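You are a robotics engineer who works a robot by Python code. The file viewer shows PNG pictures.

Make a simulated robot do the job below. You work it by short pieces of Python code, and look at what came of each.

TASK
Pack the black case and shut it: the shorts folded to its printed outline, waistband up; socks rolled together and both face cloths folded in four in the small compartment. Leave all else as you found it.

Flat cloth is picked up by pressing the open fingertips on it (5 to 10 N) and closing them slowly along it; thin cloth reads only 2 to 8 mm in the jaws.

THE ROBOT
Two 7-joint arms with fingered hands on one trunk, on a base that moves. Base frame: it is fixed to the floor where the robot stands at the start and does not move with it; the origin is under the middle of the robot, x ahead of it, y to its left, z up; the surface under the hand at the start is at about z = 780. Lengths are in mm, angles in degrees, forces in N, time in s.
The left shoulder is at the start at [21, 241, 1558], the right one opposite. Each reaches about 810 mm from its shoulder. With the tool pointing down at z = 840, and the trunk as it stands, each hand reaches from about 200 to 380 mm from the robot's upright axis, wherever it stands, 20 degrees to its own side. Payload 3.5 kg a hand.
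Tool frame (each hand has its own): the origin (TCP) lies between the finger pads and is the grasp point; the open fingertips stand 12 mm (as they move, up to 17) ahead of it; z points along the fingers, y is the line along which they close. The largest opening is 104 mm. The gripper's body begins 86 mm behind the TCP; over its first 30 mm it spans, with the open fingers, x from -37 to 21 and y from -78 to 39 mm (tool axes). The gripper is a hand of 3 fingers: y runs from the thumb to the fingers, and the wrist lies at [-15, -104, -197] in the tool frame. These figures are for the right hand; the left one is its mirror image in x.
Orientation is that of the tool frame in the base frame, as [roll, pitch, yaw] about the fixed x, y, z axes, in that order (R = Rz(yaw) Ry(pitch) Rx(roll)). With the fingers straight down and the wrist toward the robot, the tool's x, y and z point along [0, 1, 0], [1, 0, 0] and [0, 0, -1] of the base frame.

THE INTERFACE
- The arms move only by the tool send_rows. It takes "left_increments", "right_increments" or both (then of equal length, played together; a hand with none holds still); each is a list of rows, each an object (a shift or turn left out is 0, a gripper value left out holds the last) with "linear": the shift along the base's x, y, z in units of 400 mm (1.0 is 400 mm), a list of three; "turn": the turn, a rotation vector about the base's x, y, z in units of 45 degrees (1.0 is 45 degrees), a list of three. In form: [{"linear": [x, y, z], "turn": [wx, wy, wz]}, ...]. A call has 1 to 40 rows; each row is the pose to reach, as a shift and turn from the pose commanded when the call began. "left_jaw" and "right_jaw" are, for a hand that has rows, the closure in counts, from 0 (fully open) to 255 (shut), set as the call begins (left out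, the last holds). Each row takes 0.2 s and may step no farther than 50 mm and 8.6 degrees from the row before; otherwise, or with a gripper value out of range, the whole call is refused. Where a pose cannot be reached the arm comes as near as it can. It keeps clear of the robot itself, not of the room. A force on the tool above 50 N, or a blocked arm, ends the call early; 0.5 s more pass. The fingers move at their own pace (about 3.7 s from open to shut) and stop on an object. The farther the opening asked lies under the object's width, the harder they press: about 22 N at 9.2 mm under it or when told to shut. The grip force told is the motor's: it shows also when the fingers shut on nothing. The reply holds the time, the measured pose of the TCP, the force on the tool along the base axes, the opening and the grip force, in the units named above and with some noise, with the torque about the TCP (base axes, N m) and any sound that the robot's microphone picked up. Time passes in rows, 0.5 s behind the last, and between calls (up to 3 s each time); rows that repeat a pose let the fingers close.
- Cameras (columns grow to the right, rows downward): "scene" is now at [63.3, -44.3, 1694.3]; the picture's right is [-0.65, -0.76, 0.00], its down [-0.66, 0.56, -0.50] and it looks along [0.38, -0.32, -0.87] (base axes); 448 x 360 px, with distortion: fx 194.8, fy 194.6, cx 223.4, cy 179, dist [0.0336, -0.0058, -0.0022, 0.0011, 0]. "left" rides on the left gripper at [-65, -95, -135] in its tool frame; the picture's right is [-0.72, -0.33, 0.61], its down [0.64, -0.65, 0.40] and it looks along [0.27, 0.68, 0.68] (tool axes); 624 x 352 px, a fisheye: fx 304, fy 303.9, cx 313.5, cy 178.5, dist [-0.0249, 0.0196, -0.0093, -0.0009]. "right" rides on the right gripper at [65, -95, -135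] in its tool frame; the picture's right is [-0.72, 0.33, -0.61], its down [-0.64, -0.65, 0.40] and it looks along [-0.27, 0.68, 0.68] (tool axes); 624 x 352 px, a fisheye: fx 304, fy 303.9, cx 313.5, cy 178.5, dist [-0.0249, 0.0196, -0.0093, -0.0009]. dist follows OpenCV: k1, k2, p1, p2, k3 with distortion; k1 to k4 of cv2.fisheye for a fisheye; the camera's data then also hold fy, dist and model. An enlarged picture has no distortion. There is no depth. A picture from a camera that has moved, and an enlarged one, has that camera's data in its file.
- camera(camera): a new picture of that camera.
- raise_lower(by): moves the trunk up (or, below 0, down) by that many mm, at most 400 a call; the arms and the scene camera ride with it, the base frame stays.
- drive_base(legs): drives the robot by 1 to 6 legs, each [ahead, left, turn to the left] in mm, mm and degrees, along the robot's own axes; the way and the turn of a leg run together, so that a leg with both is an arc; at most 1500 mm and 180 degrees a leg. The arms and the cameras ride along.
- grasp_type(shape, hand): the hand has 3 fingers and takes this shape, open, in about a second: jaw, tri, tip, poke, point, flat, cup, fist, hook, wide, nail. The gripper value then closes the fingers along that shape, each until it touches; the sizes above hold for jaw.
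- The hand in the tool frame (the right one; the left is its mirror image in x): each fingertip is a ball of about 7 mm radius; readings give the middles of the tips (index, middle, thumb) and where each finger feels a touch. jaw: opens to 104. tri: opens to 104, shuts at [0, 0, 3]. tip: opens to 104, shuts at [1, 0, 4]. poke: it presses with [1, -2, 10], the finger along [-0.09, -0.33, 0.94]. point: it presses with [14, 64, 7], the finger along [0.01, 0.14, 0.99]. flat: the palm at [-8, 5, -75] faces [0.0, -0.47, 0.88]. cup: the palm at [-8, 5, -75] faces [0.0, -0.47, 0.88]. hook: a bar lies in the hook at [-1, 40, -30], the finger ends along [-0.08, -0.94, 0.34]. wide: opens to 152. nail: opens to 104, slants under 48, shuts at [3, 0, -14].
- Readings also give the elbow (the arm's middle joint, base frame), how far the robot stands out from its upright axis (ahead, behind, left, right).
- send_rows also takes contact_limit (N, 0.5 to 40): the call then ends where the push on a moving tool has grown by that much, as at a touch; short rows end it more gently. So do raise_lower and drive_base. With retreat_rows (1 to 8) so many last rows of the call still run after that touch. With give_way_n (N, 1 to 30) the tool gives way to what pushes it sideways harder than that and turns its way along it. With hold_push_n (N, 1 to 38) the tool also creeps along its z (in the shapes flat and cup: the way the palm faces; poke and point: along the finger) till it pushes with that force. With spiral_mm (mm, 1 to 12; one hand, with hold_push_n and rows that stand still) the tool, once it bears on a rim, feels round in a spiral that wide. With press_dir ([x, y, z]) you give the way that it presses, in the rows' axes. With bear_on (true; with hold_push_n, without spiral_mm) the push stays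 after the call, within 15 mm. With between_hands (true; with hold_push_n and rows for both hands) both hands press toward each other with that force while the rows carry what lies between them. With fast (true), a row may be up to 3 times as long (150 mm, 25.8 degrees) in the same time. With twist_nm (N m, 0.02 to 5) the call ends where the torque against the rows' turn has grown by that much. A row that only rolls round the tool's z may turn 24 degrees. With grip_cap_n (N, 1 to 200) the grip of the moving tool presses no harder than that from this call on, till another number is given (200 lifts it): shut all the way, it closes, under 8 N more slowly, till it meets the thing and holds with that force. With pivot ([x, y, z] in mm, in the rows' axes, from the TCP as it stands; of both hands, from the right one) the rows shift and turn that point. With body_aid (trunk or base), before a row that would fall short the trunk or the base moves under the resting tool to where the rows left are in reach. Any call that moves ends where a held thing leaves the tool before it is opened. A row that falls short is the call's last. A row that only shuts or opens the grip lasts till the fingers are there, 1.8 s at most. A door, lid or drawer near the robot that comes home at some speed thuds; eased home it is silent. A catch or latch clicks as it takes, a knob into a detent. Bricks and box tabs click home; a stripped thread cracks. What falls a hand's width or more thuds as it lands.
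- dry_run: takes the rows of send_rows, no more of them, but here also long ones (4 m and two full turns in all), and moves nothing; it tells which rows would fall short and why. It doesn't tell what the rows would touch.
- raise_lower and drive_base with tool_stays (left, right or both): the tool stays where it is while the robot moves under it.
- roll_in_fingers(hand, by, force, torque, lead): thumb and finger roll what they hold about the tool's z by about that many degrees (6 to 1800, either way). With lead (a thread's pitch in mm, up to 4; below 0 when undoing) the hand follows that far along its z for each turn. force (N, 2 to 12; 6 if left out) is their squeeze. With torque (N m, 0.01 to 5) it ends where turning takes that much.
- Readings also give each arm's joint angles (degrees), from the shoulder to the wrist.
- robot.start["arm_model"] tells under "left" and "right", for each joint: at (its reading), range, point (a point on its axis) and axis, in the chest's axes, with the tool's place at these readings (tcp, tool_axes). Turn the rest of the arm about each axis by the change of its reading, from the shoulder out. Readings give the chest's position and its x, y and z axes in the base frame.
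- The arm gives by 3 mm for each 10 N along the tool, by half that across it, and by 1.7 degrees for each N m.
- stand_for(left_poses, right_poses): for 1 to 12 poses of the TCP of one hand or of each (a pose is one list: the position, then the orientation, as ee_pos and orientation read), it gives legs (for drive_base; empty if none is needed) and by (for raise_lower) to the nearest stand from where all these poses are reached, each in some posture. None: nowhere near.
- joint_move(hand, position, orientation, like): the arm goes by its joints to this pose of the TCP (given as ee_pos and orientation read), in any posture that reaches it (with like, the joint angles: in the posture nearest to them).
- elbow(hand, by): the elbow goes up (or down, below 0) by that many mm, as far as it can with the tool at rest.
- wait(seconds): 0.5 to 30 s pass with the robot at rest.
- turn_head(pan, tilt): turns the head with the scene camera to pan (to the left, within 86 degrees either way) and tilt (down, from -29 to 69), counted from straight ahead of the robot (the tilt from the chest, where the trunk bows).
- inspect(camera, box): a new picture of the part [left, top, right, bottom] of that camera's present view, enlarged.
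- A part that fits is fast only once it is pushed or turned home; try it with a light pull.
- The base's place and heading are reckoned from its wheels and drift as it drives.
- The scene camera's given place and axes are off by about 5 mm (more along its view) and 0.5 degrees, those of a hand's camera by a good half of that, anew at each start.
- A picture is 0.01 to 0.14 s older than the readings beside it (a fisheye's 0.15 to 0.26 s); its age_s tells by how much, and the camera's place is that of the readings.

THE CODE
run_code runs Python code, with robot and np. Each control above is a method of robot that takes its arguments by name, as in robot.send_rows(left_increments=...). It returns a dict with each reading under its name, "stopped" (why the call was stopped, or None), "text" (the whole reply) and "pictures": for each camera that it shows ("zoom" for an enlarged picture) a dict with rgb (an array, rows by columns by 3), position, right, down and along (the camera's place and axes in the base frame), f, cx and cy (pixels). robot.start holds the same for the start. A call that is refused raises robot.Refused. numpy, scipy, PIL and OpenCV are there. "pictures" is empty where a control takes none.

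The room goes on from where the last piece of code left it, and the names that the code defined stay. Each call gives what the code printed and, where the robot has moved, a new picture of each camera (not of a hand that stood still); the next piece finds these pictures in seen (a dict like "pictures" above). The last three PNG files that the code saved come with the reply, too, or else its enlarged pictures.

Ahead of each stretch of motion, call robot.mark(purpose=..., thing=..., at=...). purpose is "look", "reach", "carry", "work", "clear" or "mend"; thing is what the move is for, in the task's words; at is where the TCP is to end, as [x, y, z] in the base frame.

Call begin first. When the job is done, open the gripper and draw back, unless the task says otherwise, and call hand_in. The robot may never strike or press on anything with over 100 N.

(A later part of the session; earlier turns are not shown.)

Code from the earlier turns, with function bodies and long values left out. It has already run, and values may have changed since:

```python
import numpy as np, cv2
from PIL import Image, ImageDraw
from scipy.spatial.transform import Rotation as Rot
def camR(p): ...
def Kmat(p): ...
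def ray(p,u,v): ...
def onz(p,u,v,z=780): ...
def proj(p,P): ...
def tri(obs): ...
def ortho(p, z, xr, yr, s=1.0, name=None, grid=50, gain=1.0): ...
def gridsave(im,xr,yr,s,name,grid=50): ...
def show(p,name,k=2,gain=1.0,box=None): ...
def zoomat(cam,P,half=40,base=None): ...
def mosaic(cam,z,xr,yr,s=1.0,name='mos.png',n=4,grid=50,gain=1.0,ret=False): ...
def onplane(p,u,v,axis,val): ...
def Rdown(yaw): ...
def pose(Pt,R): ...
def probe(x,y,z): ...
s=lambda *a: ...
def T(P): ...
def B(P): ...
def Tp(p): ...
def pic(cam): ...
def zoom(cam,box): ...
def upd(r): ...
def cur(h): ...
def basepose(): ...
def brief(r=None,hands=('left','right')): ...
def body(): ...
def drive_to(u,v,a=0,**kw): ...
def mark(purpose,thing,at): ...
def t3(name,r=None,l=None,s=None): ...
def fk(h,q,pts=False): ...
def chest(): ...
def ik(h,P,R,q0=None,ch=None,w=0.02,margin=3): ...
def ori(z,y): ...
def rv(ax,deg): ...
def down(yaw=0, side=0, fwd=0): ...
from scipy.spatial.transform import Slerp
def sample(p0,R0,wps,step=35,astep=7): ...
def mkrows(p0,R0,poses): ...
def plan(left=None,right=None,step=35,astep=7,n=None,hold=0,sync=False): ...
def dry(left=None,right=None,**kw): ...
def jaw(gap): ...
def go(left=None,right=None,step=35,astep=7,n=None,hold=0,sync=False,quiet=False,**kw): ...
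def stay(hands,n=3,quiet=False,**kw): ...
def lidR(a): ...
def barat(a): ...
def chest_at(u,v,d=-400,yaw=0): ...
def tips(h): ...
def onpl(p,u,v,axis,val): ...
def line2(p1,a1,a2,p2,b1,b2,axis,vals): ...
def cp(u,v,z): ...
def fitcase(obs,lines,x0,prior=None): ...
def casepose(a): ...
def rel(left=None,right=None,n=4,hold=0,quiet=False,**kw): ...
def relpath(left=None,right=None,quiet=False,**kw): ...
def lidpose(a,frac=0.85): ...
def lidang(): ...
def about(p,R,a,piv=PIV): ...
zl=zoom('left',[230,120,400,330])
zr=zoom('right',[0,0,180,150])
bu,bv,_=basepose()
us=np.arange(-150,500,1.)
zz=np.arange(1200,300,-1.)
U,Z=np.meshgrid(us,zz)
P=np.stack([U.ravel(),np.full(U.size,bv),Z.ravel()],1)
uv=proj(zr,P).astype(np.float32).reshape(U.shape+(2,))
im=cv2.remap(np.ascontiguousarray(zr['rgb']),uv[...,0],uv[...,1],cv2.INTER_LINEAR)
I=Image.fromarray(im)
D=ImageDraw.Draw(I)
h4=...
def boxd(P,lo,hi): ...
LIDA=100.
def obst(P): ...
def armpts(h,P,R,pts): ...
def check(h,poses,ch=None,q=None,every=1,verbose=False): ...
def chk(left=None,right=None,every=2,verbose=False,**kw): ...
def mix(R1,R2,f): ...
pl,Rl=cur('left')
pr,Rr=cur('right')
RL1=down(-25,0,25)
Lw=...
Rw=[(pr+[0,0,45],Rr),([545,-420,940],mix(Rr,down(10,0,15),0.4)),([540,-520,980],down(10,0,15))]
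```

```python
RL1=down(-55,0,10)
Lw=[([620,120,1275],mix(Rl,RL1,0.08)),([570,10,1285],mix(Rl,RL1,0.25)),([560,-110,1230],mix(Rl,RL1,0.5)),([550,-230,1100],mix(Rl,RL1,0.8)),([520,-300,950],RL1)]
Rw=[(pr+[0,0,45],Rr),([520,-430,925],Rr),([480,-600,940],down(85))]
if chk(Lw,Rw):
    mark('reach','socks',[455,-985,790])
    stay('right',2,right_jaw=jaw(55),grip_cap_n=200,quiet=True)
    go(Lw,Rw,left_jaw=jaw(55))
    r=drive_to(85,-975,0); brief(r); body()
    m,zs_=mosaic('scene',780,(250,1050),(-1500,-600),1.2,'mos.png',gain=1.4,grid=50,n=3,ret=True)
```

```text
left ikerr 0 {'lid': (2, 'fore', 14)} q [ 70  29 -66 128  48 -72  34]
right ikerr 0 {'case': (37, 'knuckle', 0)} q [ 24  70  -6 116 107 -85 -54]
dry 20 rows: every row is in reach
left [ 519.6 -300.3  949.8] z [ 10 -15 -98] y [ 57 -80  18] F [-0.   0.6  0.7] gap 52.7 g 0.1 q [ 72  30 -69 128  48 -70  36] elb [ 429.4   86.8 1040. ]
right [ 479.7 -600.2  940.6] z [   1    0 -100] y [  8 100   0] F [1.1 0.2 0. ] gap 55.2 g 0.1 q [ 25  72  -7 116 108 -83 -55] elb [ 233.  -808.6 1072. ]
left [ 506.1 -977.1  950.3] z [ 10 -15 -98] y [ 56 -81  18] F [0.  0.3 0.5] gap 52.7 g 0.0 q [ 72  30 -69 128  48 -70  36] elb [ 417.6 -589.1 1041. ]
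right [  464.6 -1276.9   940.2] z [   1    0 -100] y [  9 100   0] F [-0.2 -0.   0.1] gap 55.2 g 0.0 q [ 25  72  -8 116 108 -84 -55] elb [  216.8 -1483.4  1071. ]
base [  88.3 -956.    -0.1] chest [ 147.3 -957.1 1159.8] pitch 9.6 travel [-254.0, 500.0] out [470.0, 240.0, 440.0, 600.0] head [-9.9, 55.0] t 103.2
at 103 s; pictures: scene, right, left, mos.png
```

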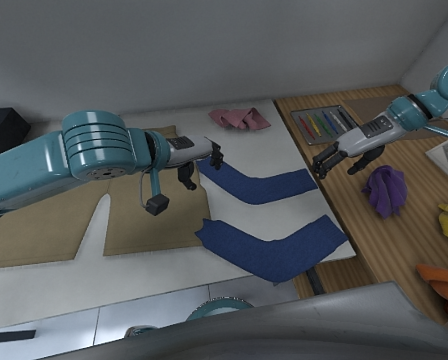

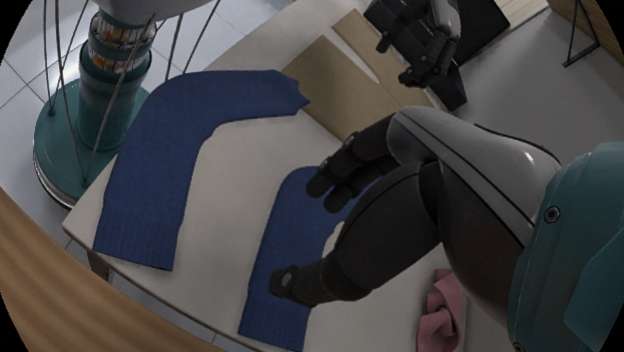

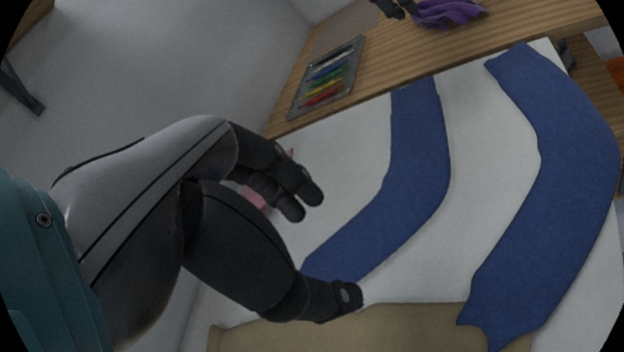

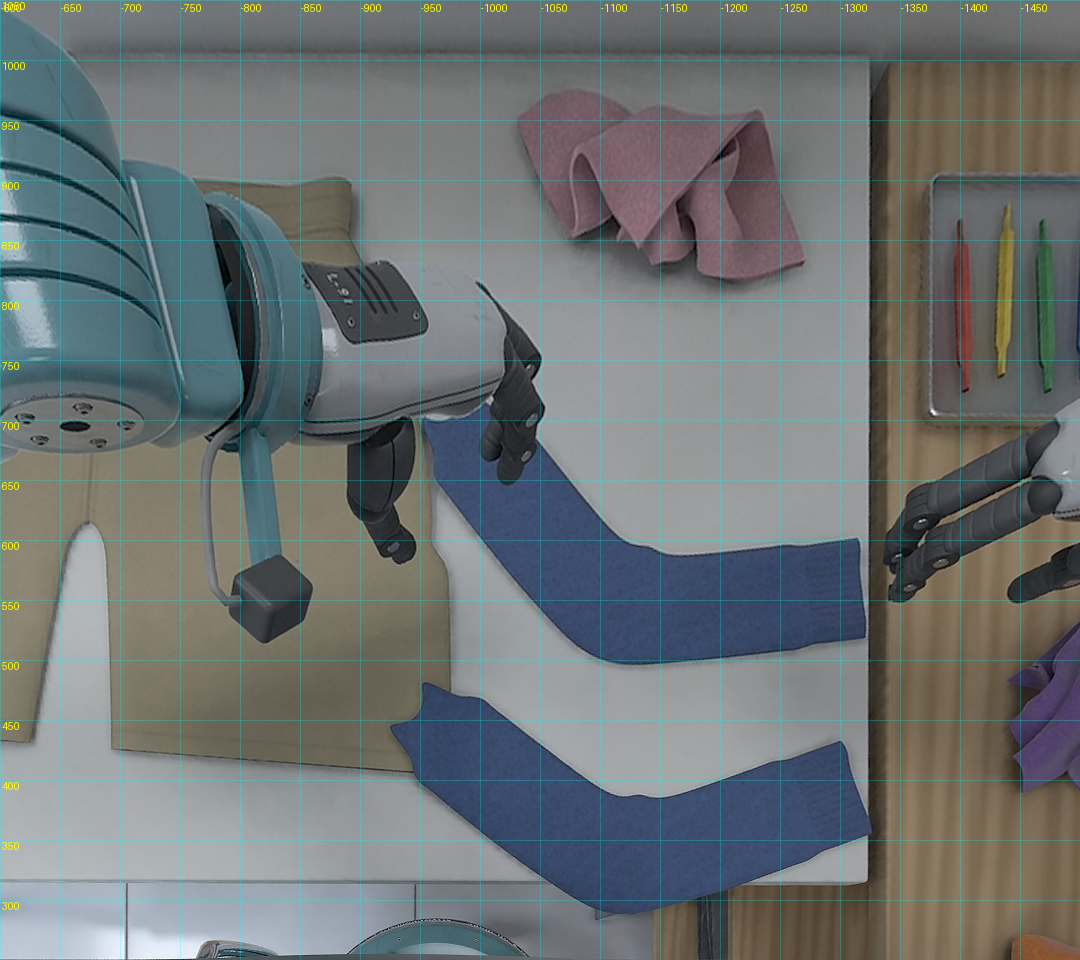

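```python
h5=r'''
def chk(left=None,right=None,every=2,verbose=False,minc=8,ignore=(),**kw):
    rows,PP=plan(left,right,**kw); ok=True
    for h in PP:
        q,best=check(h,PP[h],every=every,verbose=verbose)
        ok&=all(v[0]>=minc for k,v in best.items() if k not in ignore)
    return dry(left,right,**kw) and ok
def press(hands,N=6,n=5,**kw): return stay(hands,n,hold_push_n=N,**kw)
def pinch(hands,N=6,n=8,**kw):
    if isinstance(hands,str): hands=[hands]
    return stay(hands,n,hold_push_n=N,**{h+'_jaw':255 for h in hands},**kw)
'''
exec(h4.replace("    return q\ndef chk","    return q,best\ndef chk")); open('h5.py','w').write(h5); exec(h5)
GL=np.array([418,-1002,812.]); GR=np.array([381,-1268,812.])
RLs=down(-35); RRs=down(105)
Lw=[(GL+[10,0,50],RLs),(GL,RLs)]; Rw=[(GR+[10,0,50],RRs),(GR,RRs)]
if chk(Lw,Rw,ignore=('desk',)):
    mark('reach','socks',GL)
    go(Lw,Rw,step=30,left_jaw=jaw(50),right_jaw=jaw(46))
    r=press(['left','right'],6,6)
    zs=zoomat('scene',GL,45); show(zs,'a.png',2,1.4)
```

```text
left ikerr 0 {} q [ 57  17 -88 127  16 -90  65]
right ikerr 0 {'desk': (20, 'thumb', 4)} q [ -2  69  -5 120 100 -77 -81]
dry 5 rows: left hand would fall short: row 4, 5 (row 4: the arm would meet the robot's body; short by 10.0 mm and 1.0 degrees; another posture of the arm reaches the last pose; with body_aid the robot looks for a place from which the rows are in reach)
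at 103 s; pictures: scene
```

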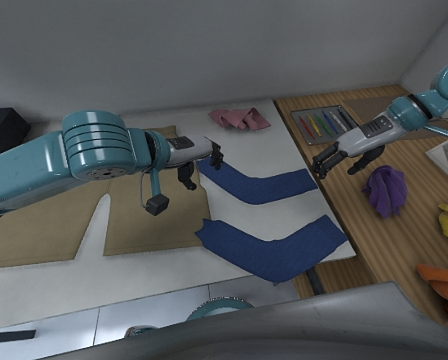

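```python
GL=np.array([412,-1008,812.]); RLs=down(-70)
Lw=[(GL+[20,0,50],RLs),(GL,RLs)]
if chk(Lw,Rw,ignore=('desk',)):
    mark('reach','socks',GL)
    go(Lw,Rw,step=30,left_jaw=jaw(48),right_jaw=jaw(46))
    r=press(['left','right'],6,6)
    zs=zoomat('scene',GL,45); show(zs,'a.png',2,1.4)
```

```text
left ikerr 0 {} q [ 62  23 -86 123  38 -66  29]
right ikerr 0 {'desk': (20, 'thumb', 4)} q [ -2  69  -5 120 100 -77 -81]
dry 5 rows: every row is in reach
left [  412.  -1008.1   811.6] z [   0    0 -100] y [ 34 -94   0] F [-0.1 -0.1  0.4] gap 48.7 g 0.0 q [ 61  23 -85 123  38 -67  28] elb [ 396.2 -626.7  978. ]
right [  381.2 -1268.3   811.8] z [   0    0 -100] y [-26  97   0] F [-0.2 -0.5  0.8] gap 45.9 g 0.0 q [ -3  70  -5 120 101 -77 -82] elb [  169.1 -1480.8  1047. ]
left [  411.7 -1008.2   798.2] z [   0    0 -100] y [ 34 -94   0] F [ 0.5 -0.1  0.1] gap 48.7 g 0.1 q [ 60  23 -86 122  36 -65  27] elb [ 391.1 -626.8  972. ]
right [  380.9 -1268.4   801.2] z [   0    0 -100] y [-26  97   0] F [-0.   0.1  0.7] gap 45.9 g 0.1 q [ -3  69  -7 119  99 -76 -82] elb [  168.4 -1477.8  1041. ]
at 106 s; pictures: scene, right, left, a.png
```

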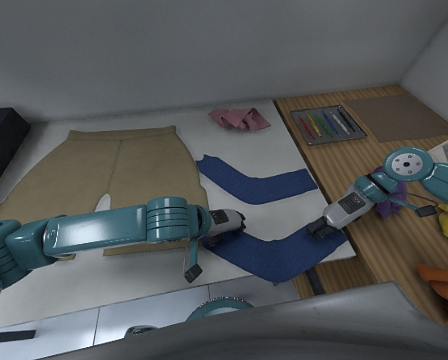

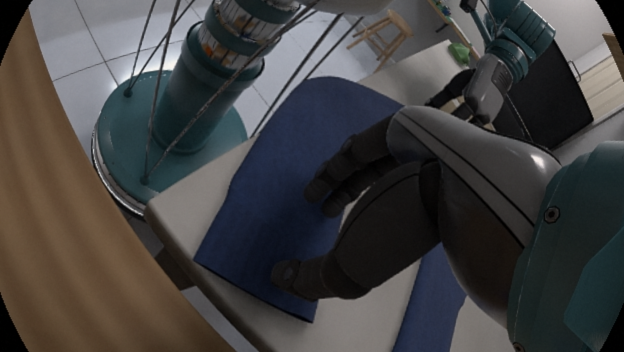

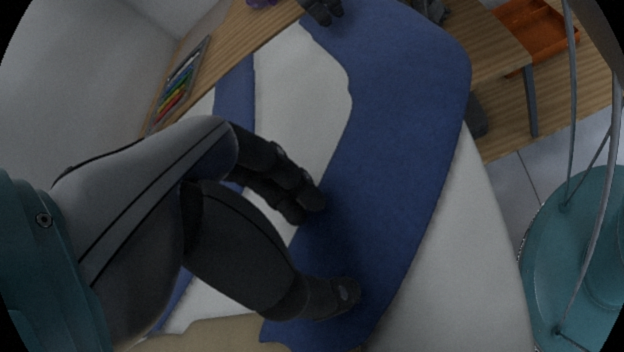

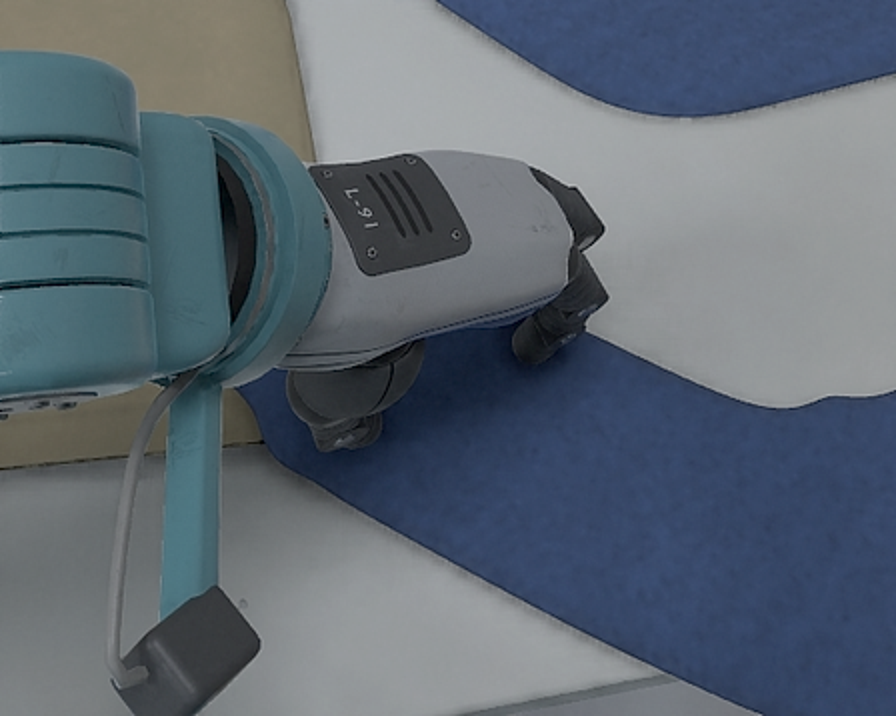

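```python
r=press(['left','right'],6,7)
r=pinch(['left','right'],6,9)
zs=zoomat('scene',GL,45); show(zs,'a.png',2,1.4)
```

```text
left [  411.5 -1008.4   794.1] z [   0    0 -100] y [ 34 -94   0] F [-0.6  1.3  7.1] gap 47.7 g 0.0 q [ 59  23 -86 121  36 -65  27] elb [ 390.2 -627.   971. ]
right [  380.4 -1267.8   793.1] z [   0    0 -100] y [-26  97   0] F [ 0.5 -1.   5. ] gap 46.2 g 0.0 q [ -2  68  -8 118  98 -76 -83] elb [  168.  -1475.9  1036. ]
left [  411.1 -1009.3   793.8] z [   0    0 -100] y [ 34 -94   1] F [-0.9 -0.7  6.8] gap 0.0 g 19.8 q [ 59  23 -86 121  35 -64  27] elb [ 389.  -626.2  970. ]
right [  381.6 -1266.6   794.3] z [   1    1 -100] y [-26  97   0] F [0.5 1.6 4.6] gap 0.0 g 21.8 q [ -2  68  -8 118  98 -76 -83] elb [  169.  -1475.7  1035. ]
at 113 s; pictures: scene, right, left, a.png
```

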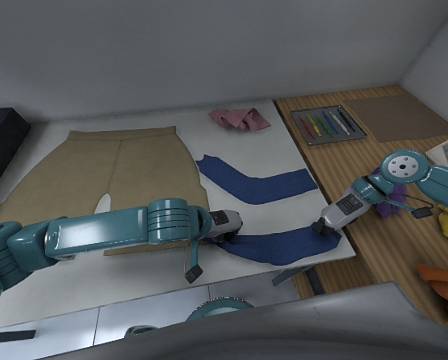

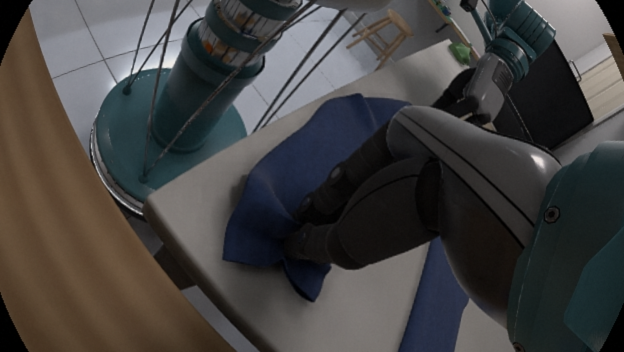

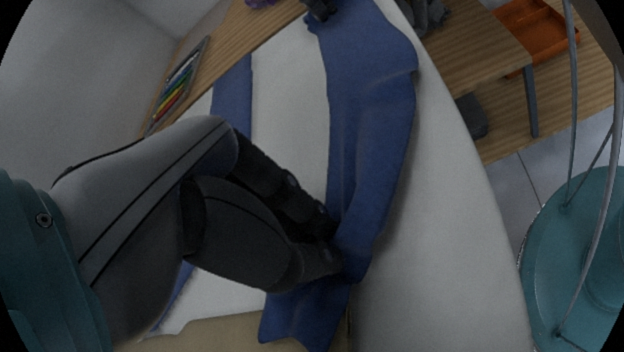

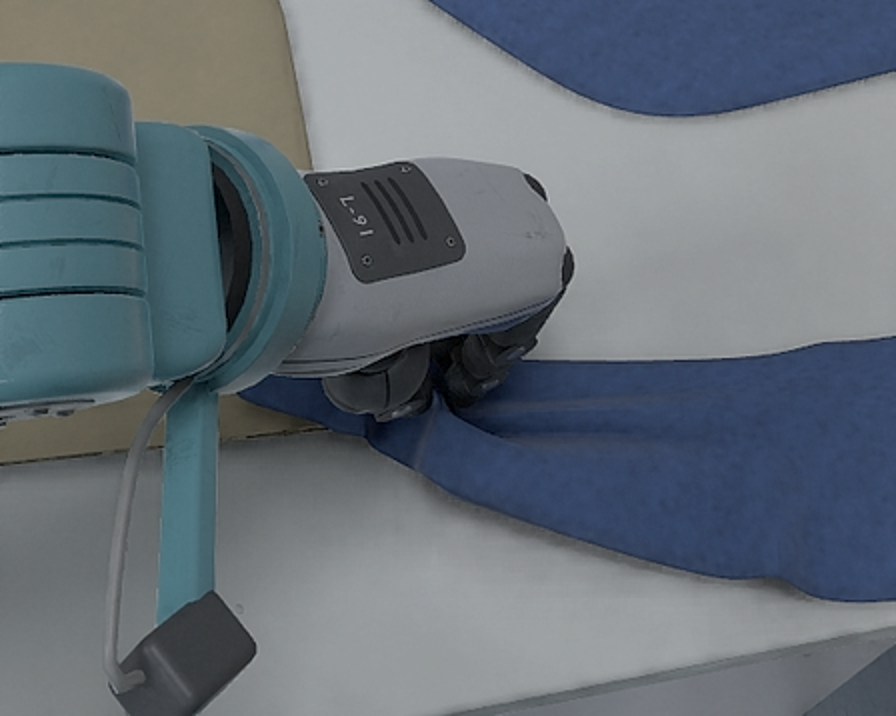

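```python
pl,Rl=cur('left'); pr,Rr=cur('right'); Rz=rv([0,0,1],-13)
TL=np.array([648,-1023,797.]); TR=np.array([558,-1270,797.])
mark('carry','socks',TL)
Lw=[(pl+[3,-8,30],Rl),(pl+[40,-14,75],Rl),(TL+[-45,-5,75],Rz*Rl)]
Rw=[(pr+[3,4,30],Rr),(pr+[30,8,75],Rr),(TR+[-45,5,75],Rz*Rr)]
if chk(Lw,Rw,ignore=('desk','table'),step=22,sync=True):
    go(Lw,Rw,step=22,sync=True)
    zs=zoomat('scene',[560,-1140,800],70); show(zs,'a.png',2,1.4)
```

```text
left ikerr 0 {} q [ 76  10 -71  77  78 -63 -25]
right ikerr 0 {'desk': (25, 'thumb', 0)} q [ 36  56 -19 101  96 -91 -66]
dry 11 rows: every row is in reach
left [  603.3 -1026.7   870.5] z [   0    0 -100] y [ 12 -99   1] F [-0.3 -1.4  0.4] gap 0.0 g 20.2 q [ 77  11 -73  77  80 -62 -24] elb [ 450.  -688.4 1048. ]
right [  512.7 -1265.9   870.2] z [   0    0 -100] y [ -3 100   0] F [ 0.4  1.4 -0.1] gap 0.0 g 22.2 q [ 36  56 -20 101  96 -91 -66] elb [  267.1 -1442.5  1009. ]
at 116 s; pictures: scene, right, left, a.png
```

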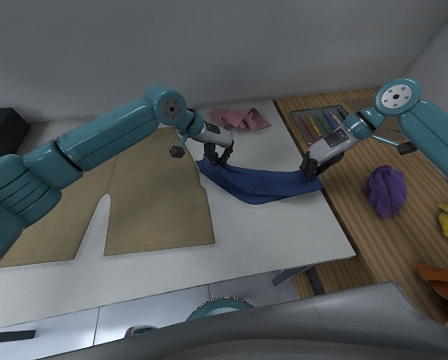

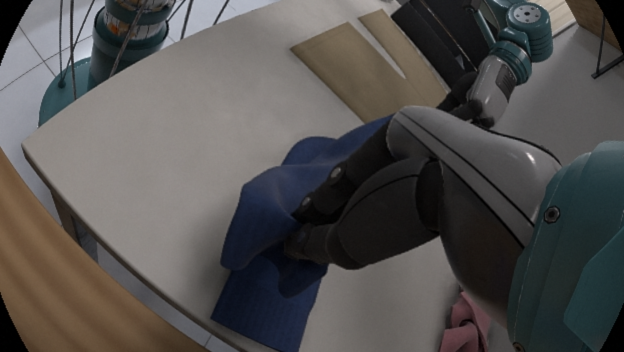

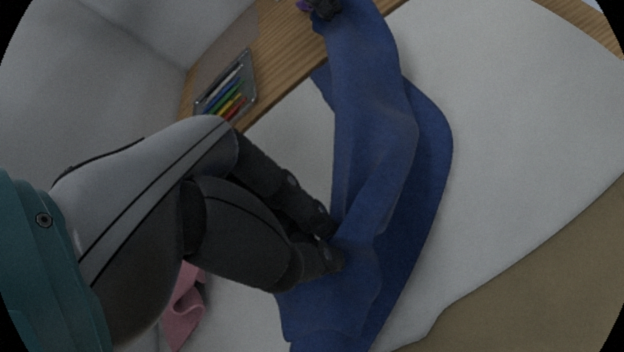

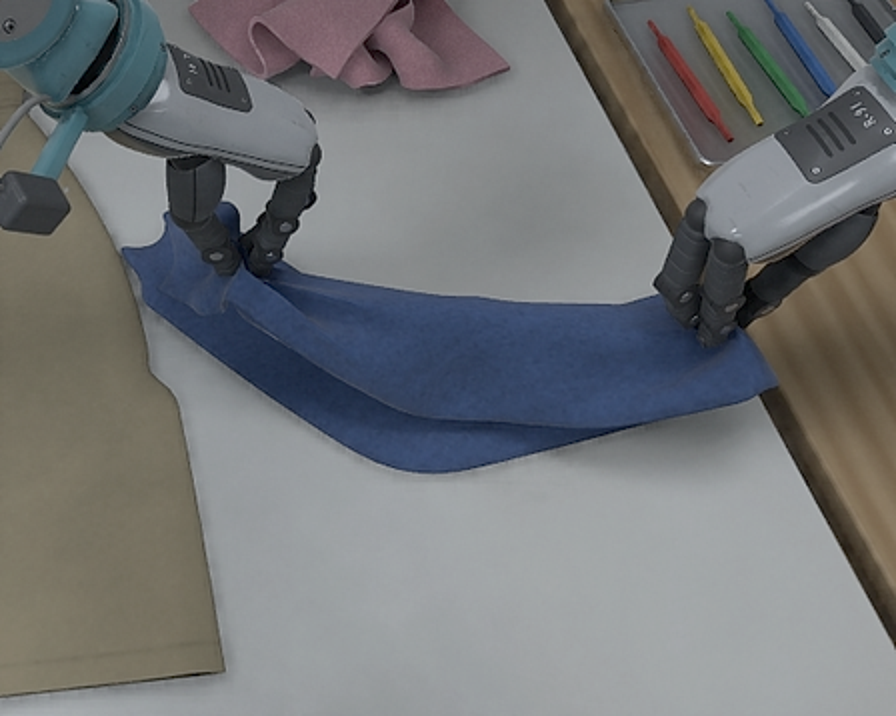

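```python
pl,Rl=cur('left'); pr,Rr=cur('right')
Lw=[(TL+[-20,-6,30],Rl),(TL+[0,-3,1],Rl)]; Rw=[(TR+[-20,5,30],Rr),(TR+[0,2,1],Rr)]
go(Lw,Rw,step=14,sync=True)
stay(['left','right'],8,left_jaw=jaw(48),right_jaw=jaw(46))
mark('clear','socks',TL+[0,0,80])
rel([0,0,60],[0,0,60],n=3)
m=mosaic('scene',784,(400,850),(-1400,-850),1.6,'mos.png',gain=1.4,grid=50,n=4)
```

```text
left [  648.2 -1026.4   797.9] z [   0    0 -100] y [ 12 -99   1] F [-0.4 -1.5  0.9] gap 0.0 g 19.8 q [ 73   2 -71  52  83 -57 -45] elb [ 442.3 -736.3 1028. ]
right [  557.6 -1267.7   797.7] z [   0    0 -100] y [ -3 100   0] F [0.  1.7 1.7] gap 0.0 g 21.5 q [ 41  46 -26  82  88 -89 -78] elb [  299.3 -1407.6   983. ]
left [  648.6 -1026.    797.8] z [   0    0 -100] y [ 12 -99   0] F [0.3 0.1 0.6] gap 48.0 g 0.0 q [ 73   2 -71  52  83 -57 -45] elb [ 442.  -735.3 1028. ]
right [  557.6 -1268.2   797.4] z [   0    0 -100] y [ -3 100   0] F [-0.3 -0.2  0.9] gap 46.8 g 0.0 q [ 40  46 -26  83  88 -89 -78] elb [  298.3 -1407.8   983. ]
left [  648.2 -1026.3   857.4] z [   0    0 -100] y [ 12 -99   0] F [-0.1  0.3  0. ] gap 47.7 g 0.0 q [ 78   5 -71  59  84 -62 -37] elb [ 453.1 -720.5 1054. ]
right [  557.4 -1268.6   857.7] z [   0    0 -100] y [ -3 100   0] F [0.5 0.1 0.1] gap 46.8 g 0.1 q [ 45  49 -24  88  92 -94 -72] elb [  304.6 -1417.7  1002. ]
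at 121 s; pictures: scene, right, left, mos.png
```

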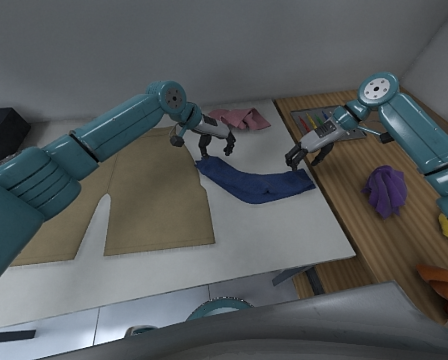

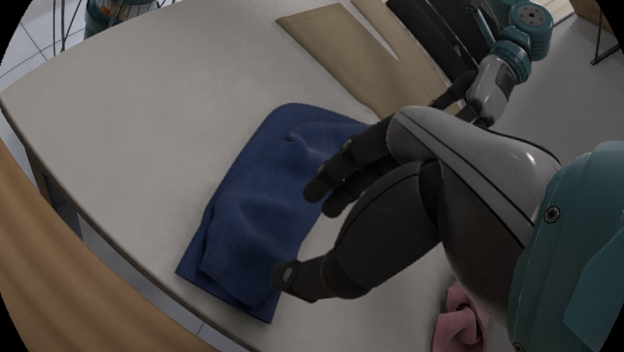

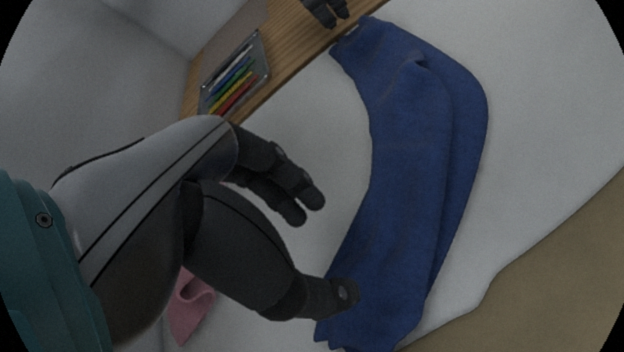

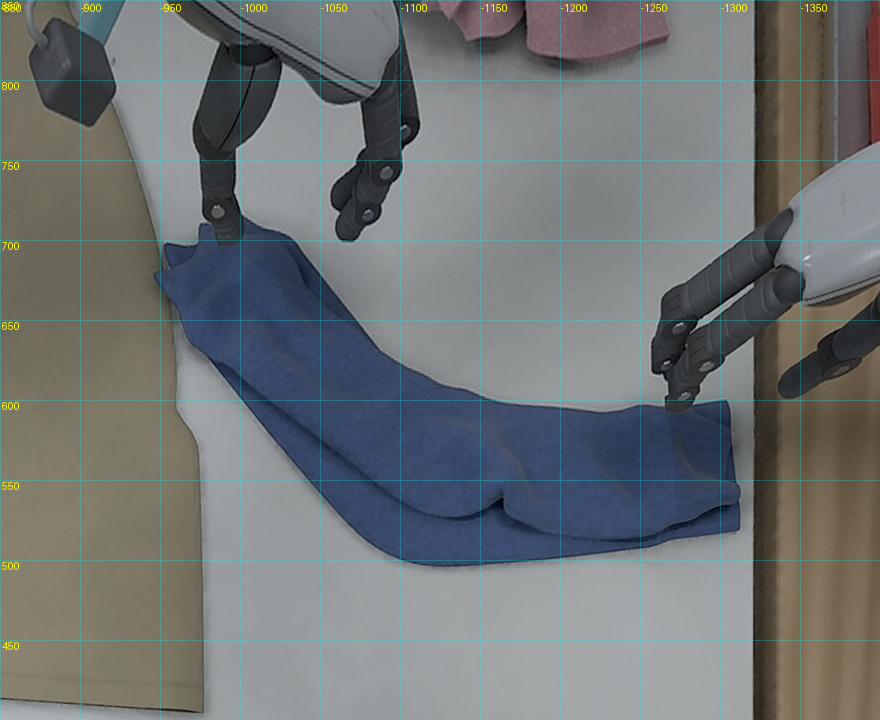

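```python
def chest_at(u,v,d=-400,yaw=0):
    pit=np.interp(-d,[280,400,500,600],[0,9.6,18.5,26])
    Rz=rv([0,0,1],yaw); return (np.array([u,v,1560+d])+Rz.apply([348*np.sin(np.radians(pit)),0,0]), (Rz*rv([0,1,0],pit)).as_matrix())
def selfc(h,P,R,pts,ch):
    c,Rc=ch; A=[a for a in armpts(h,np.array(P,float),R,pts) if a[2]!='upper']
    X=(np.array([a[0] for a in A])-c)@Rc; d=boxd(X,[-120,-165,-345],[145,165,50])-np.array([a[1] for a in A])
    j=np.argmin(d); return round(float(d[j])),A[j][2]
def test(h,P,R,ch,q=None):
    q,e,ea,pts=ik(h,P,R,q,ch); A=armpts(h,np.array(P,float),R,pts); X=np.array([a[0] for a in A]); rr=np.array([a[1] for a in A])
    ob={k:round(float((d-rr).min())) for k,d in obst(X).items()}
    return 'err %.0f q %s self %s %s'%(e+3*ea,np.round(q).astype(int),selfc(h,P,R,pts,ch),{k:v for k,v in ob.items() if v<20})
qR=[60,0,-60,50,70,-60,0]; qL=[60,20,-80,120,35,-65,28]
for d in (-450,-490):
  for (bu,bv,hd) in ((105,-930,0),(100,-980,8),(100,-940,8)):
    ch=chest_at(bu,bv,d,hd); print('START',d,bu,bv,hd)
    for yaw,side in ((25,0),(70,-25),(80,-35)): print('  R',yaw,side,test('right',[875,-862,793],down(yaw,side),ch,qR))
    for yaw in (-75,-95): print('  L',yaw,test('left',[432,-945,793],down(yaw),ch,qL))
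  for (bu,bv,hd) in ((105,-330,0),(100,-380,8)):
    ch=chest_at(bu,bv,d,hd); print('END',d,bu,bv,hd)
    for yaw,side in ((25,0),(70,-25),(80,-35)): print('  R',yaw,side,test('right',[900,-520,805],down(yaw,side),ch,qR))
    for yaw in (-75,-95): print('  L',yaw,test('left',[472,-372,815],down(yaw),ch,qL))
print(np.round(down(70,-25).as_matrix()*100))
```

```text
START -450 105 -930 0
  R 25 0 err 58 q [ 88 -19 -57  11  46 -41   6] self (104, 'fore') {}
  R 70 -25 err 43 q [ 88 -17 -67  11  74 -35 -59] self (106, 'fore') {}
  R 80 -35 err 27 q [ 86 -17 -62  11  76 -31 -78] self (107, 'fore') {}
  L -75 err 0 q [ 65  29 -80 133  44 -70  22] self (24, 'cam') {}
  L -95 err 0 q [ 69  29 -79 127  63 -65  -4] self (54, 'cam') {}
START -450 100 -980 8
  R 25 0 err 47 q [ 88 -15 -51  11  38 -42  10] self (111, 'fore') {}
  R 70 -25 err 31 q [ 88 -13 -64  11  68 -35 -53] self (113, 'fore') {}
  R 80 -35 err 16 q [ 86 -13 -61  11  71 -31 -71] self (114, 'fore') {}
  L -75 err 0 q [ 68  31 -80 130  53 -66  11] self (41, 'cam') {}
  L -95 err 0 q [ 68  29 -76 123  71 -67 -17] self (74, 'cam') {}
START -450 100 -940 8
  R 25 0 err 30 q [ 89 -11 -57  11  48 -43   6] self (117, 'fore') {}
  R 70 -25 err 15 q [ 88 -10 -61  11  70 -38 -58] self (118, 'fore') {}
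  R 80 -35 err 0 q [ 85  -6 -60  18  70 -34 -71] self (123, 'fore') {}
  L -75 err 0 q [ 68  22 -81 126  50 -68  15] self (36, 'cam') {}
  L -95 err 0 q [ 69  21 -78 119  68 -67 -13] self (69, 'cam') {}
END -450 105 -330 0
  R 25 0 err 28 q [ 89   4 -35  11  51 -49 -29] self (144, 'fore') {}
  R 70 -25 err 18 q [ 89   6 -49  11  82 -49 -90] self (147, 'fore') {}
  R 80 -35 err 6 q [  87    7  -46   12   88  -48 -110] self (150, 'fore') {}
  L -75 err 0 q [ 70  24 -76 125  51 -71  19] self (57, 'cam') {'lid': -20, 'case': 9}
  L -95 err 0 q [ 71  23 -74 117  68 -68  -9] self (87, 'cam') {'lid': -21, 'case': -3}
END -450 100 -380 8
  R 25 0 err 2 q [ 90  10 -52  12  67 -48 -23] self (155, 'fore') {}
  R 70 -25 err 0 q [ 83  19 -50  31  76 -50 -73] self (176, 'fore') {}
  R 80 -35 err 0 q [ 77  24 -48  43  78 -47 -85] self (186, 'fore') {}
  L -75 err 0 q [ 71  23 -76 121  59 -68   8] self (71, 'cam') {'case': 9}
  L -95 err 0 q [ 70  21 -71 113  74 -71 -20] self (104, 'cam') {'case': -3}
START -490 105 -930 0
  R 25 0 err 32 q [ 97 -19 -68  11  59 -46   7] self (98, 'fore') {}
  R 70 -25 err 16 q [ 96 -18 -64  11  72 -41 -56] self (101, 'fore') {}
  R 80 -35 err 0 q [ 92 -15 -61  17  69 -38 -70] self (109, 'fore') {}
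  L -75 err 0 q [ 71  27 -76 140  47 -79  27] self (0, 'cam') {}
  L -95 err 0 q [ 74  28 -75 133  65 -71   3] self (29, 'cam') {}
START -490 100 -980 8
  R 25 0 err 21 q [ 97 -15 -64  11  53 -47  11] self (106, 'fore') {}
  R 70 -25 err 4 q [ 96 -14 -62  12  67 -41 -50] self (109, 'fore') {}
  R 80 -35 err 0 q [ 90  -3 -67  35  60 -40 -49] self (128, 'fore') {}
  L -75 err 0 q [ 73  29 -75 137  55 -73  17] self (17, 'cam') {}
  L -95 err 0 q [ 73  28 -73 129  72 -72 -10] self (50, 'cam') {}
START -490 100 -940 8
  R 25 0 err 4 q [ 98 -11 -66  11  59 -48   6] self (111, 'fore') {}
  R 70 -25 err 0 q [ 91   0 -64  35  61 -47 -40] self (133, 'fore') {}
  R 80 -35 err 0 q [ 87   6 -66  48  58 -42 -46] self (146, 'fore') {}
  L -75 err 0 q [ 73  20 -77 132  52 -76  20] self (12, 'cam') {}
  L -95 err 0 q [ 74  19 -75 125  69 -73  -6] self (44, 'cam') {}
END -490 105 -330 0
  R 25 0 err 3 q [ 98   5 -45  12  60 -54 -27] self (140, 'fore') {}
  R 70 -25 err 0 q [ 91  14 -50  31  77 -56 -76] self (164, 'fore') {}
  R 80 -35 err 0 q [ 85  19 -48  43  78 -53 -87] self (178, 'fore') {}
  L -75 err 0 q [ 75  21 -72 131  54 -78  24] self (31, 'cam') {'lid': -37, 'case': 3}
  L -95 err 0 q [ 76  21 -70 123  70 -74  -2] self (61, 'cam') {'lid': -37, 'case': -3}
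END -490 100 -380 8
  R 25 0 err 0 q [ 89  23 -54  44  60 -59  -4] self (187, 'fore') {}
  R 70 -25 err 0 q [ 85  27 -52  52  72 -56 -59] self (198, 'fore') {}
  R 80 -35 err 0 q [ 80  31 -49  59  74 -51 -72] self (206, 'fore') {}
  L -75 err 0 q [ 76  22 -72 127  61 -75  14] self (45, 'cam') {'lid': 2, 'case': 9}
  L -95 err 0 q [ 76  20 -68 119  75 -76 -13] self (77, 'cam') {'lid': 3, 'case': -3}
[[-85.  34.  40.]
 [ 31.  94. -14.]
 [-42.  -0. -91.]]
at 121 s; pictures: none, as the robot has not moved
```

```python
mark('reach','shorts',[875,-862,795])
pl,Rl=cur('left'); pr,Rr=cur('right')
Lw=[([470,-985,870],down(-98))]; Rw=[([640,-1150,900],down(84,-10)),([720,-1010,900],down(70,-22))]
if chk(Lw,Rw):
    go(Lw,Rw,left_jaw=jaw(42),right_jaw=jaw(42),quiet=True)
    r=upd(robot.raise_lower(by=-90,tool_stays='both')); brief(r,[]); body()
    r=drive_to(100,-940,8); brief(r); body()
    m=mosaic('scene',782,(350,1020),(-1100,-250),1.3,'mos.png',gain=1.4,grid=50,n=3)
```

```text
left ikerr 0 {} q [ 72  25 -75 110  79 -65 -20]
right ikerr 0 {} q [ 63  13 -42  81  46 -71 -36]
dry 9 rows: every row is in reach
base [  88.3 -956.3   -0.1] chest [ 181.7 -957.3 1069.1] pitch 15.2 travel [-164.0, 590.0] out [670.0, 240.0, 400.0, 370.0] head [-9.9, 55.0] t 125.1
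left [ 481.9 -913.8  870.1] z [   0    0 -100] y [   1 -100    0] F [0.6 0.  0.4] gap 42.5 g 0.0 q [ 85  24 -68 120  84 -73  -7] elb [ 435.  -552.4  976. ]
right [ 733.  -903.   899.9] z [ 37  -7 -93] y [20 98  0] F [0.8 0.5 0.5] gap 43.4 g 0.0 q [ 75  14 -40  92  49 -85 -28] elb [  516.5 -1182.8   932.9]
base [ 101.  -943.7    7.8] chest [ 192.3 -927.6 1069.5] pitch 15.2 travel [-164.0, 591.0] out [670.0, 240.0, 400.0, 370.0] head [-9.9, 55.0] t 126.4
at 126 s; pictures: scene, right, left, mos.png
```

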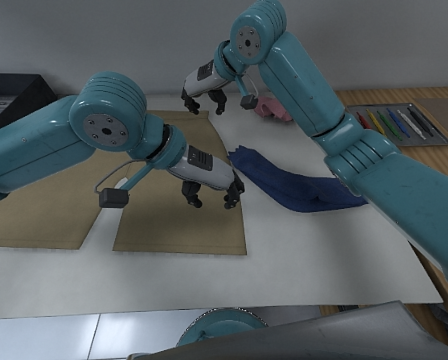

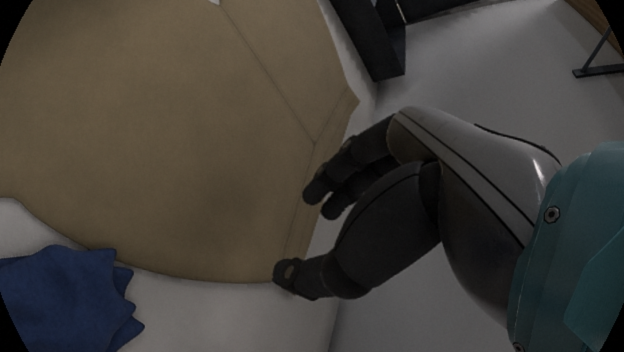

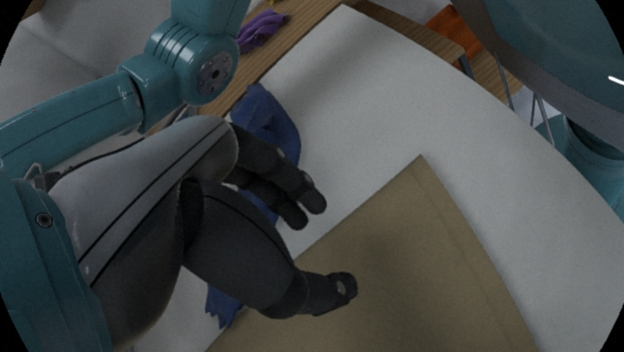

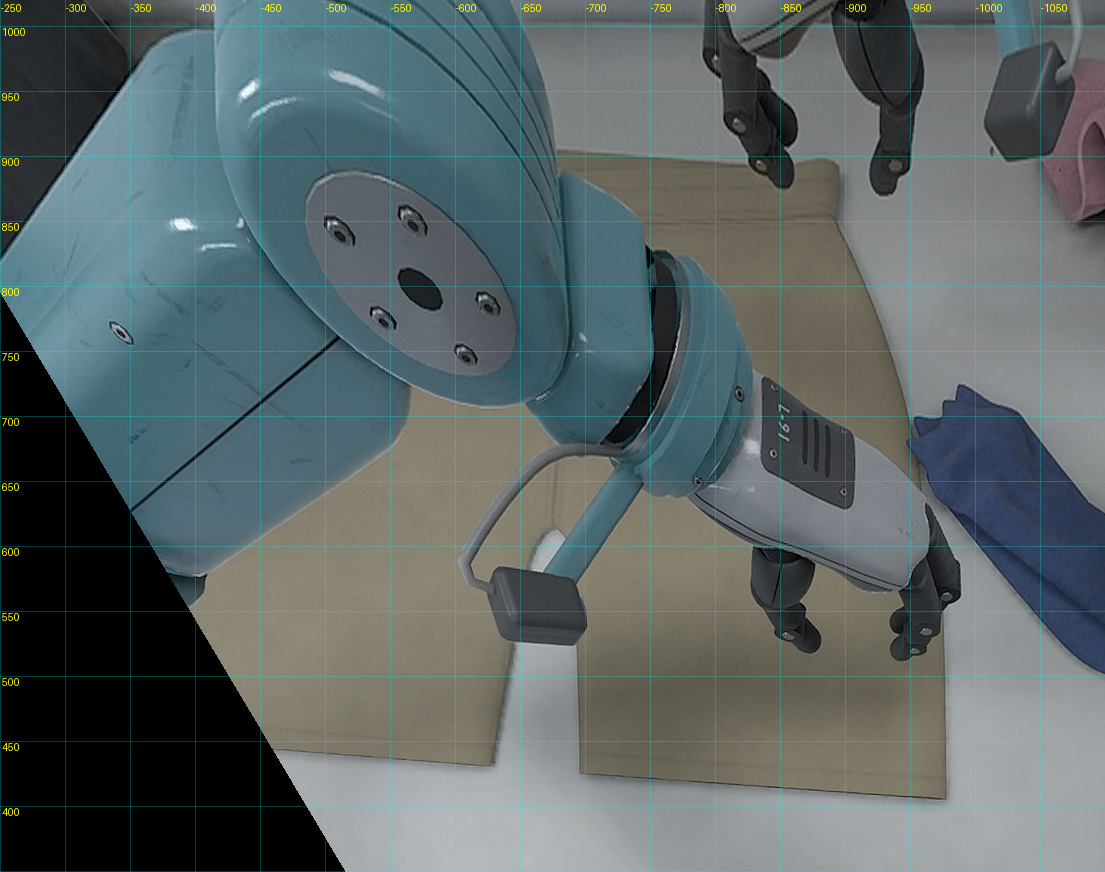

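```python
def chest_at(u,v,d=-400,yaw=0):
    pit=np.interp(-d,[250,400,490,600],[0,9.6,15.2,22.5])
    Rz=rv([0,0,1],yaw); return (np.array([u,v,1560+d])+Rz.apply([348*np.sin(np.radians(pit)),0,0]), (Rz*rv([0,1,0],pit)).as_matrix())
GL=np.array([430,-946,802.]); GR=np.array([868,-865,802.]); RLs=down(-92); RRs=down(76,-28)
Lw=[(GL+[10,5,25],RLs),(GL,RLs)]; Rw=[(GR+[-25,-5,35],RRs),(GR,RRs)]
if chk(Lw,Rw,step=25):
    go(Lw,Rw,step=25)
    print(tips('left'),tips('right'))
    zr=zoomat('right',GR,70); ortho(zr,783,(800,940),(-940,-780),4,'a.png',gain=1.6,grid=20)
    zl=zoomat('left',GL,70); ortho(zl,783,(370,510),(-1020,-860),4,'b.png',gain=1.6,grid=20)
```

```text
left ikerr 0 {'table': (58, 'knuckle', 6)} q [ 77  21 -78 125  70 -69  -1]
right ikerr 0 {'table': (51, 'knuckle', 6)} q [ 84  -3 -42  35  47 -52 -55]
dry 7 rows: every row is in reach
left [ 429.6 -946.7  802.3] z [   0    0 -100] y [  -3 -100    0] F [-0.2  0.2  0.6] gap 42.5 g 0.1 q [ 77  20 -78 125  70 -69  -1] elb [ 426.  -571.8  932. ]
right [ 867.8 -864.7  802.3] z [ 45 -11 -88] y [24 97  0] F [0.6 1.  1. ] gap 43.4 g 0.1 q [ 84  -3 -42  35  47 -52 -55] elb [  523.9 -1087.9   975. ]
[[ 423.  -974.5  797.9]
 [ 439.1 -975.3  799. ]
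 [ 430.5 -917.8  799.1]] [[ 871.5 -837.5  796.7]
 [ 885.2 -840.1  804.9]
 [ 862.  -893.2  799.5]]
at 128 s; pictures: scene, right, left, a.png, b.png
```

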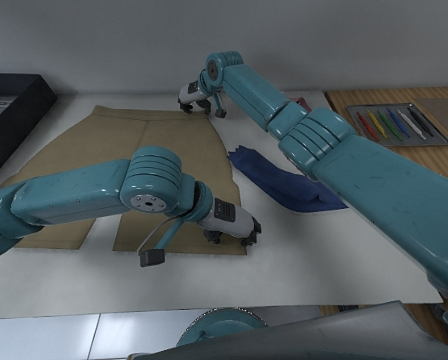

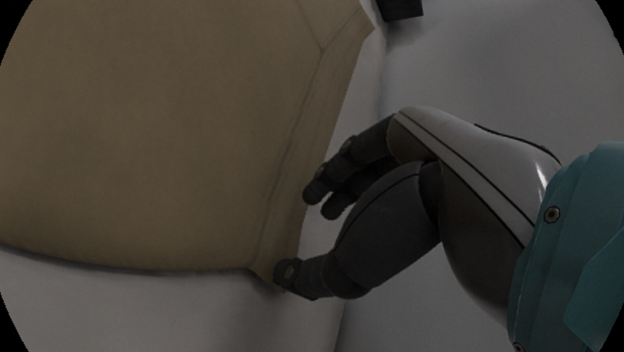

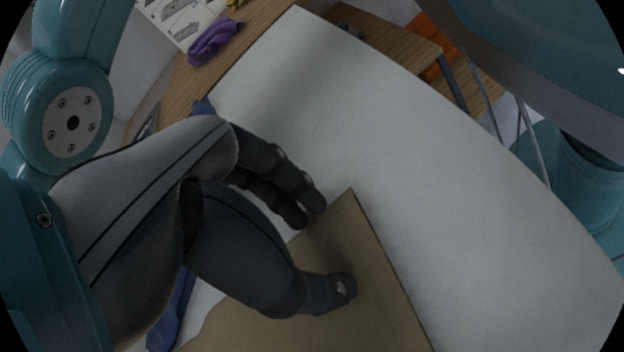

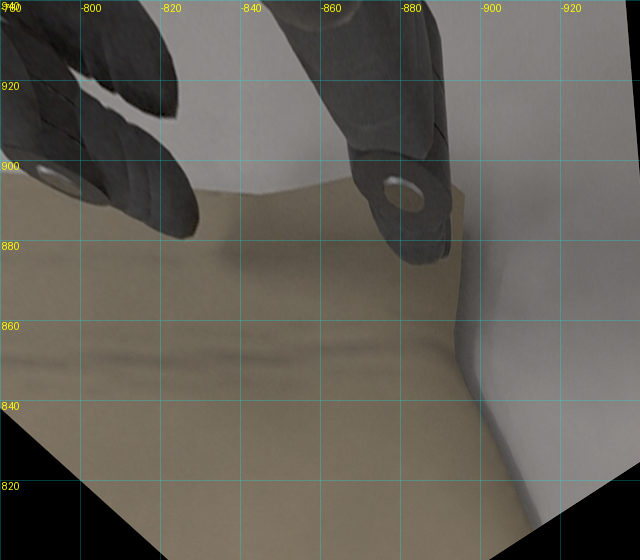

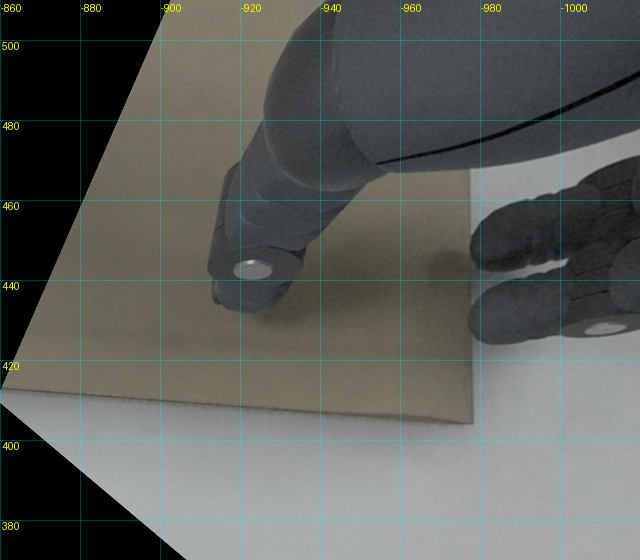

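```python
mark('work','shorts',[472,-372,815])
r=rel([0,3,-6],[0,3,-7],n=4,hold=3,hold_push_n=7,press_dir=[0,0,-1])
r=pinch(['left','right'],7,9,press_dir=[0,0,-1])
r=rel([0,8,45],[0,6,40],n=4)
zr=zoomat('right',cur('right')[0],70); show(zr,'a.png',1.1,1.6)
zl=zoomat('left',cur('left')[0],70); show(zl,'b.png',1.1,1.6)
```

```text
left [ 429.8 -944.1  793.2] z [   1    0 -100] y [  -3 -100    0] F [-0.  -1.2  5.6] gap 42.5 g 0.0 q [ 76  22 -78 125  68 -68  -2] elb [ 421.  -567.8  927. ]
right [ 868.7 -861.7  795.3] z [ 46 -10 -88] y [24 97  1] F [ 0.8 -1.3  7.8] gap 43.1 g 0.0 q [ 84  -4 -41  33  48 -50 -57] elb [  522.8 -1083.    975. ]
left [ 429.6 -942.8  794.2] z [   1    0 -100] y [  -3 -100    0] F [0.6 0.2 7.1] gap 0.0 g 19.6 q [ 76  22 -78 125  68 -68  -2] elb [ 421.  -567.8  928. ]
right [ 867.5 -859.7  794.6] z [ 46 -10 -88] y [24 97  1] F [-1.4  2.2  5.8] gap 0.0 g 22.4 q [ 84  -4 -42  33  47 -50 -56] elb [  521.7 -1082.3   974. ]
left [ 430.  -935.1  837. ] z [   0    0 -100] y [  -3 -100    0] F [ 0.6  0.1 -0.5] gap 0.0 g 19.9 q [ 81  22 -74 128  75 -72   1] elb [ 431.5 -564.5  951. ]
right [ 867.8 -855.6  830.5] z [ 46 -11 -88] y [24 97  0] F [1.  1.  0.4] gap 0.0 g 2.4 q [ 88  -3 -50  35  54 -52 -50] elb [  529.  -1087.8   996. ]
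at 136 s; pictures: scene, right, left, a.png, b.png
```

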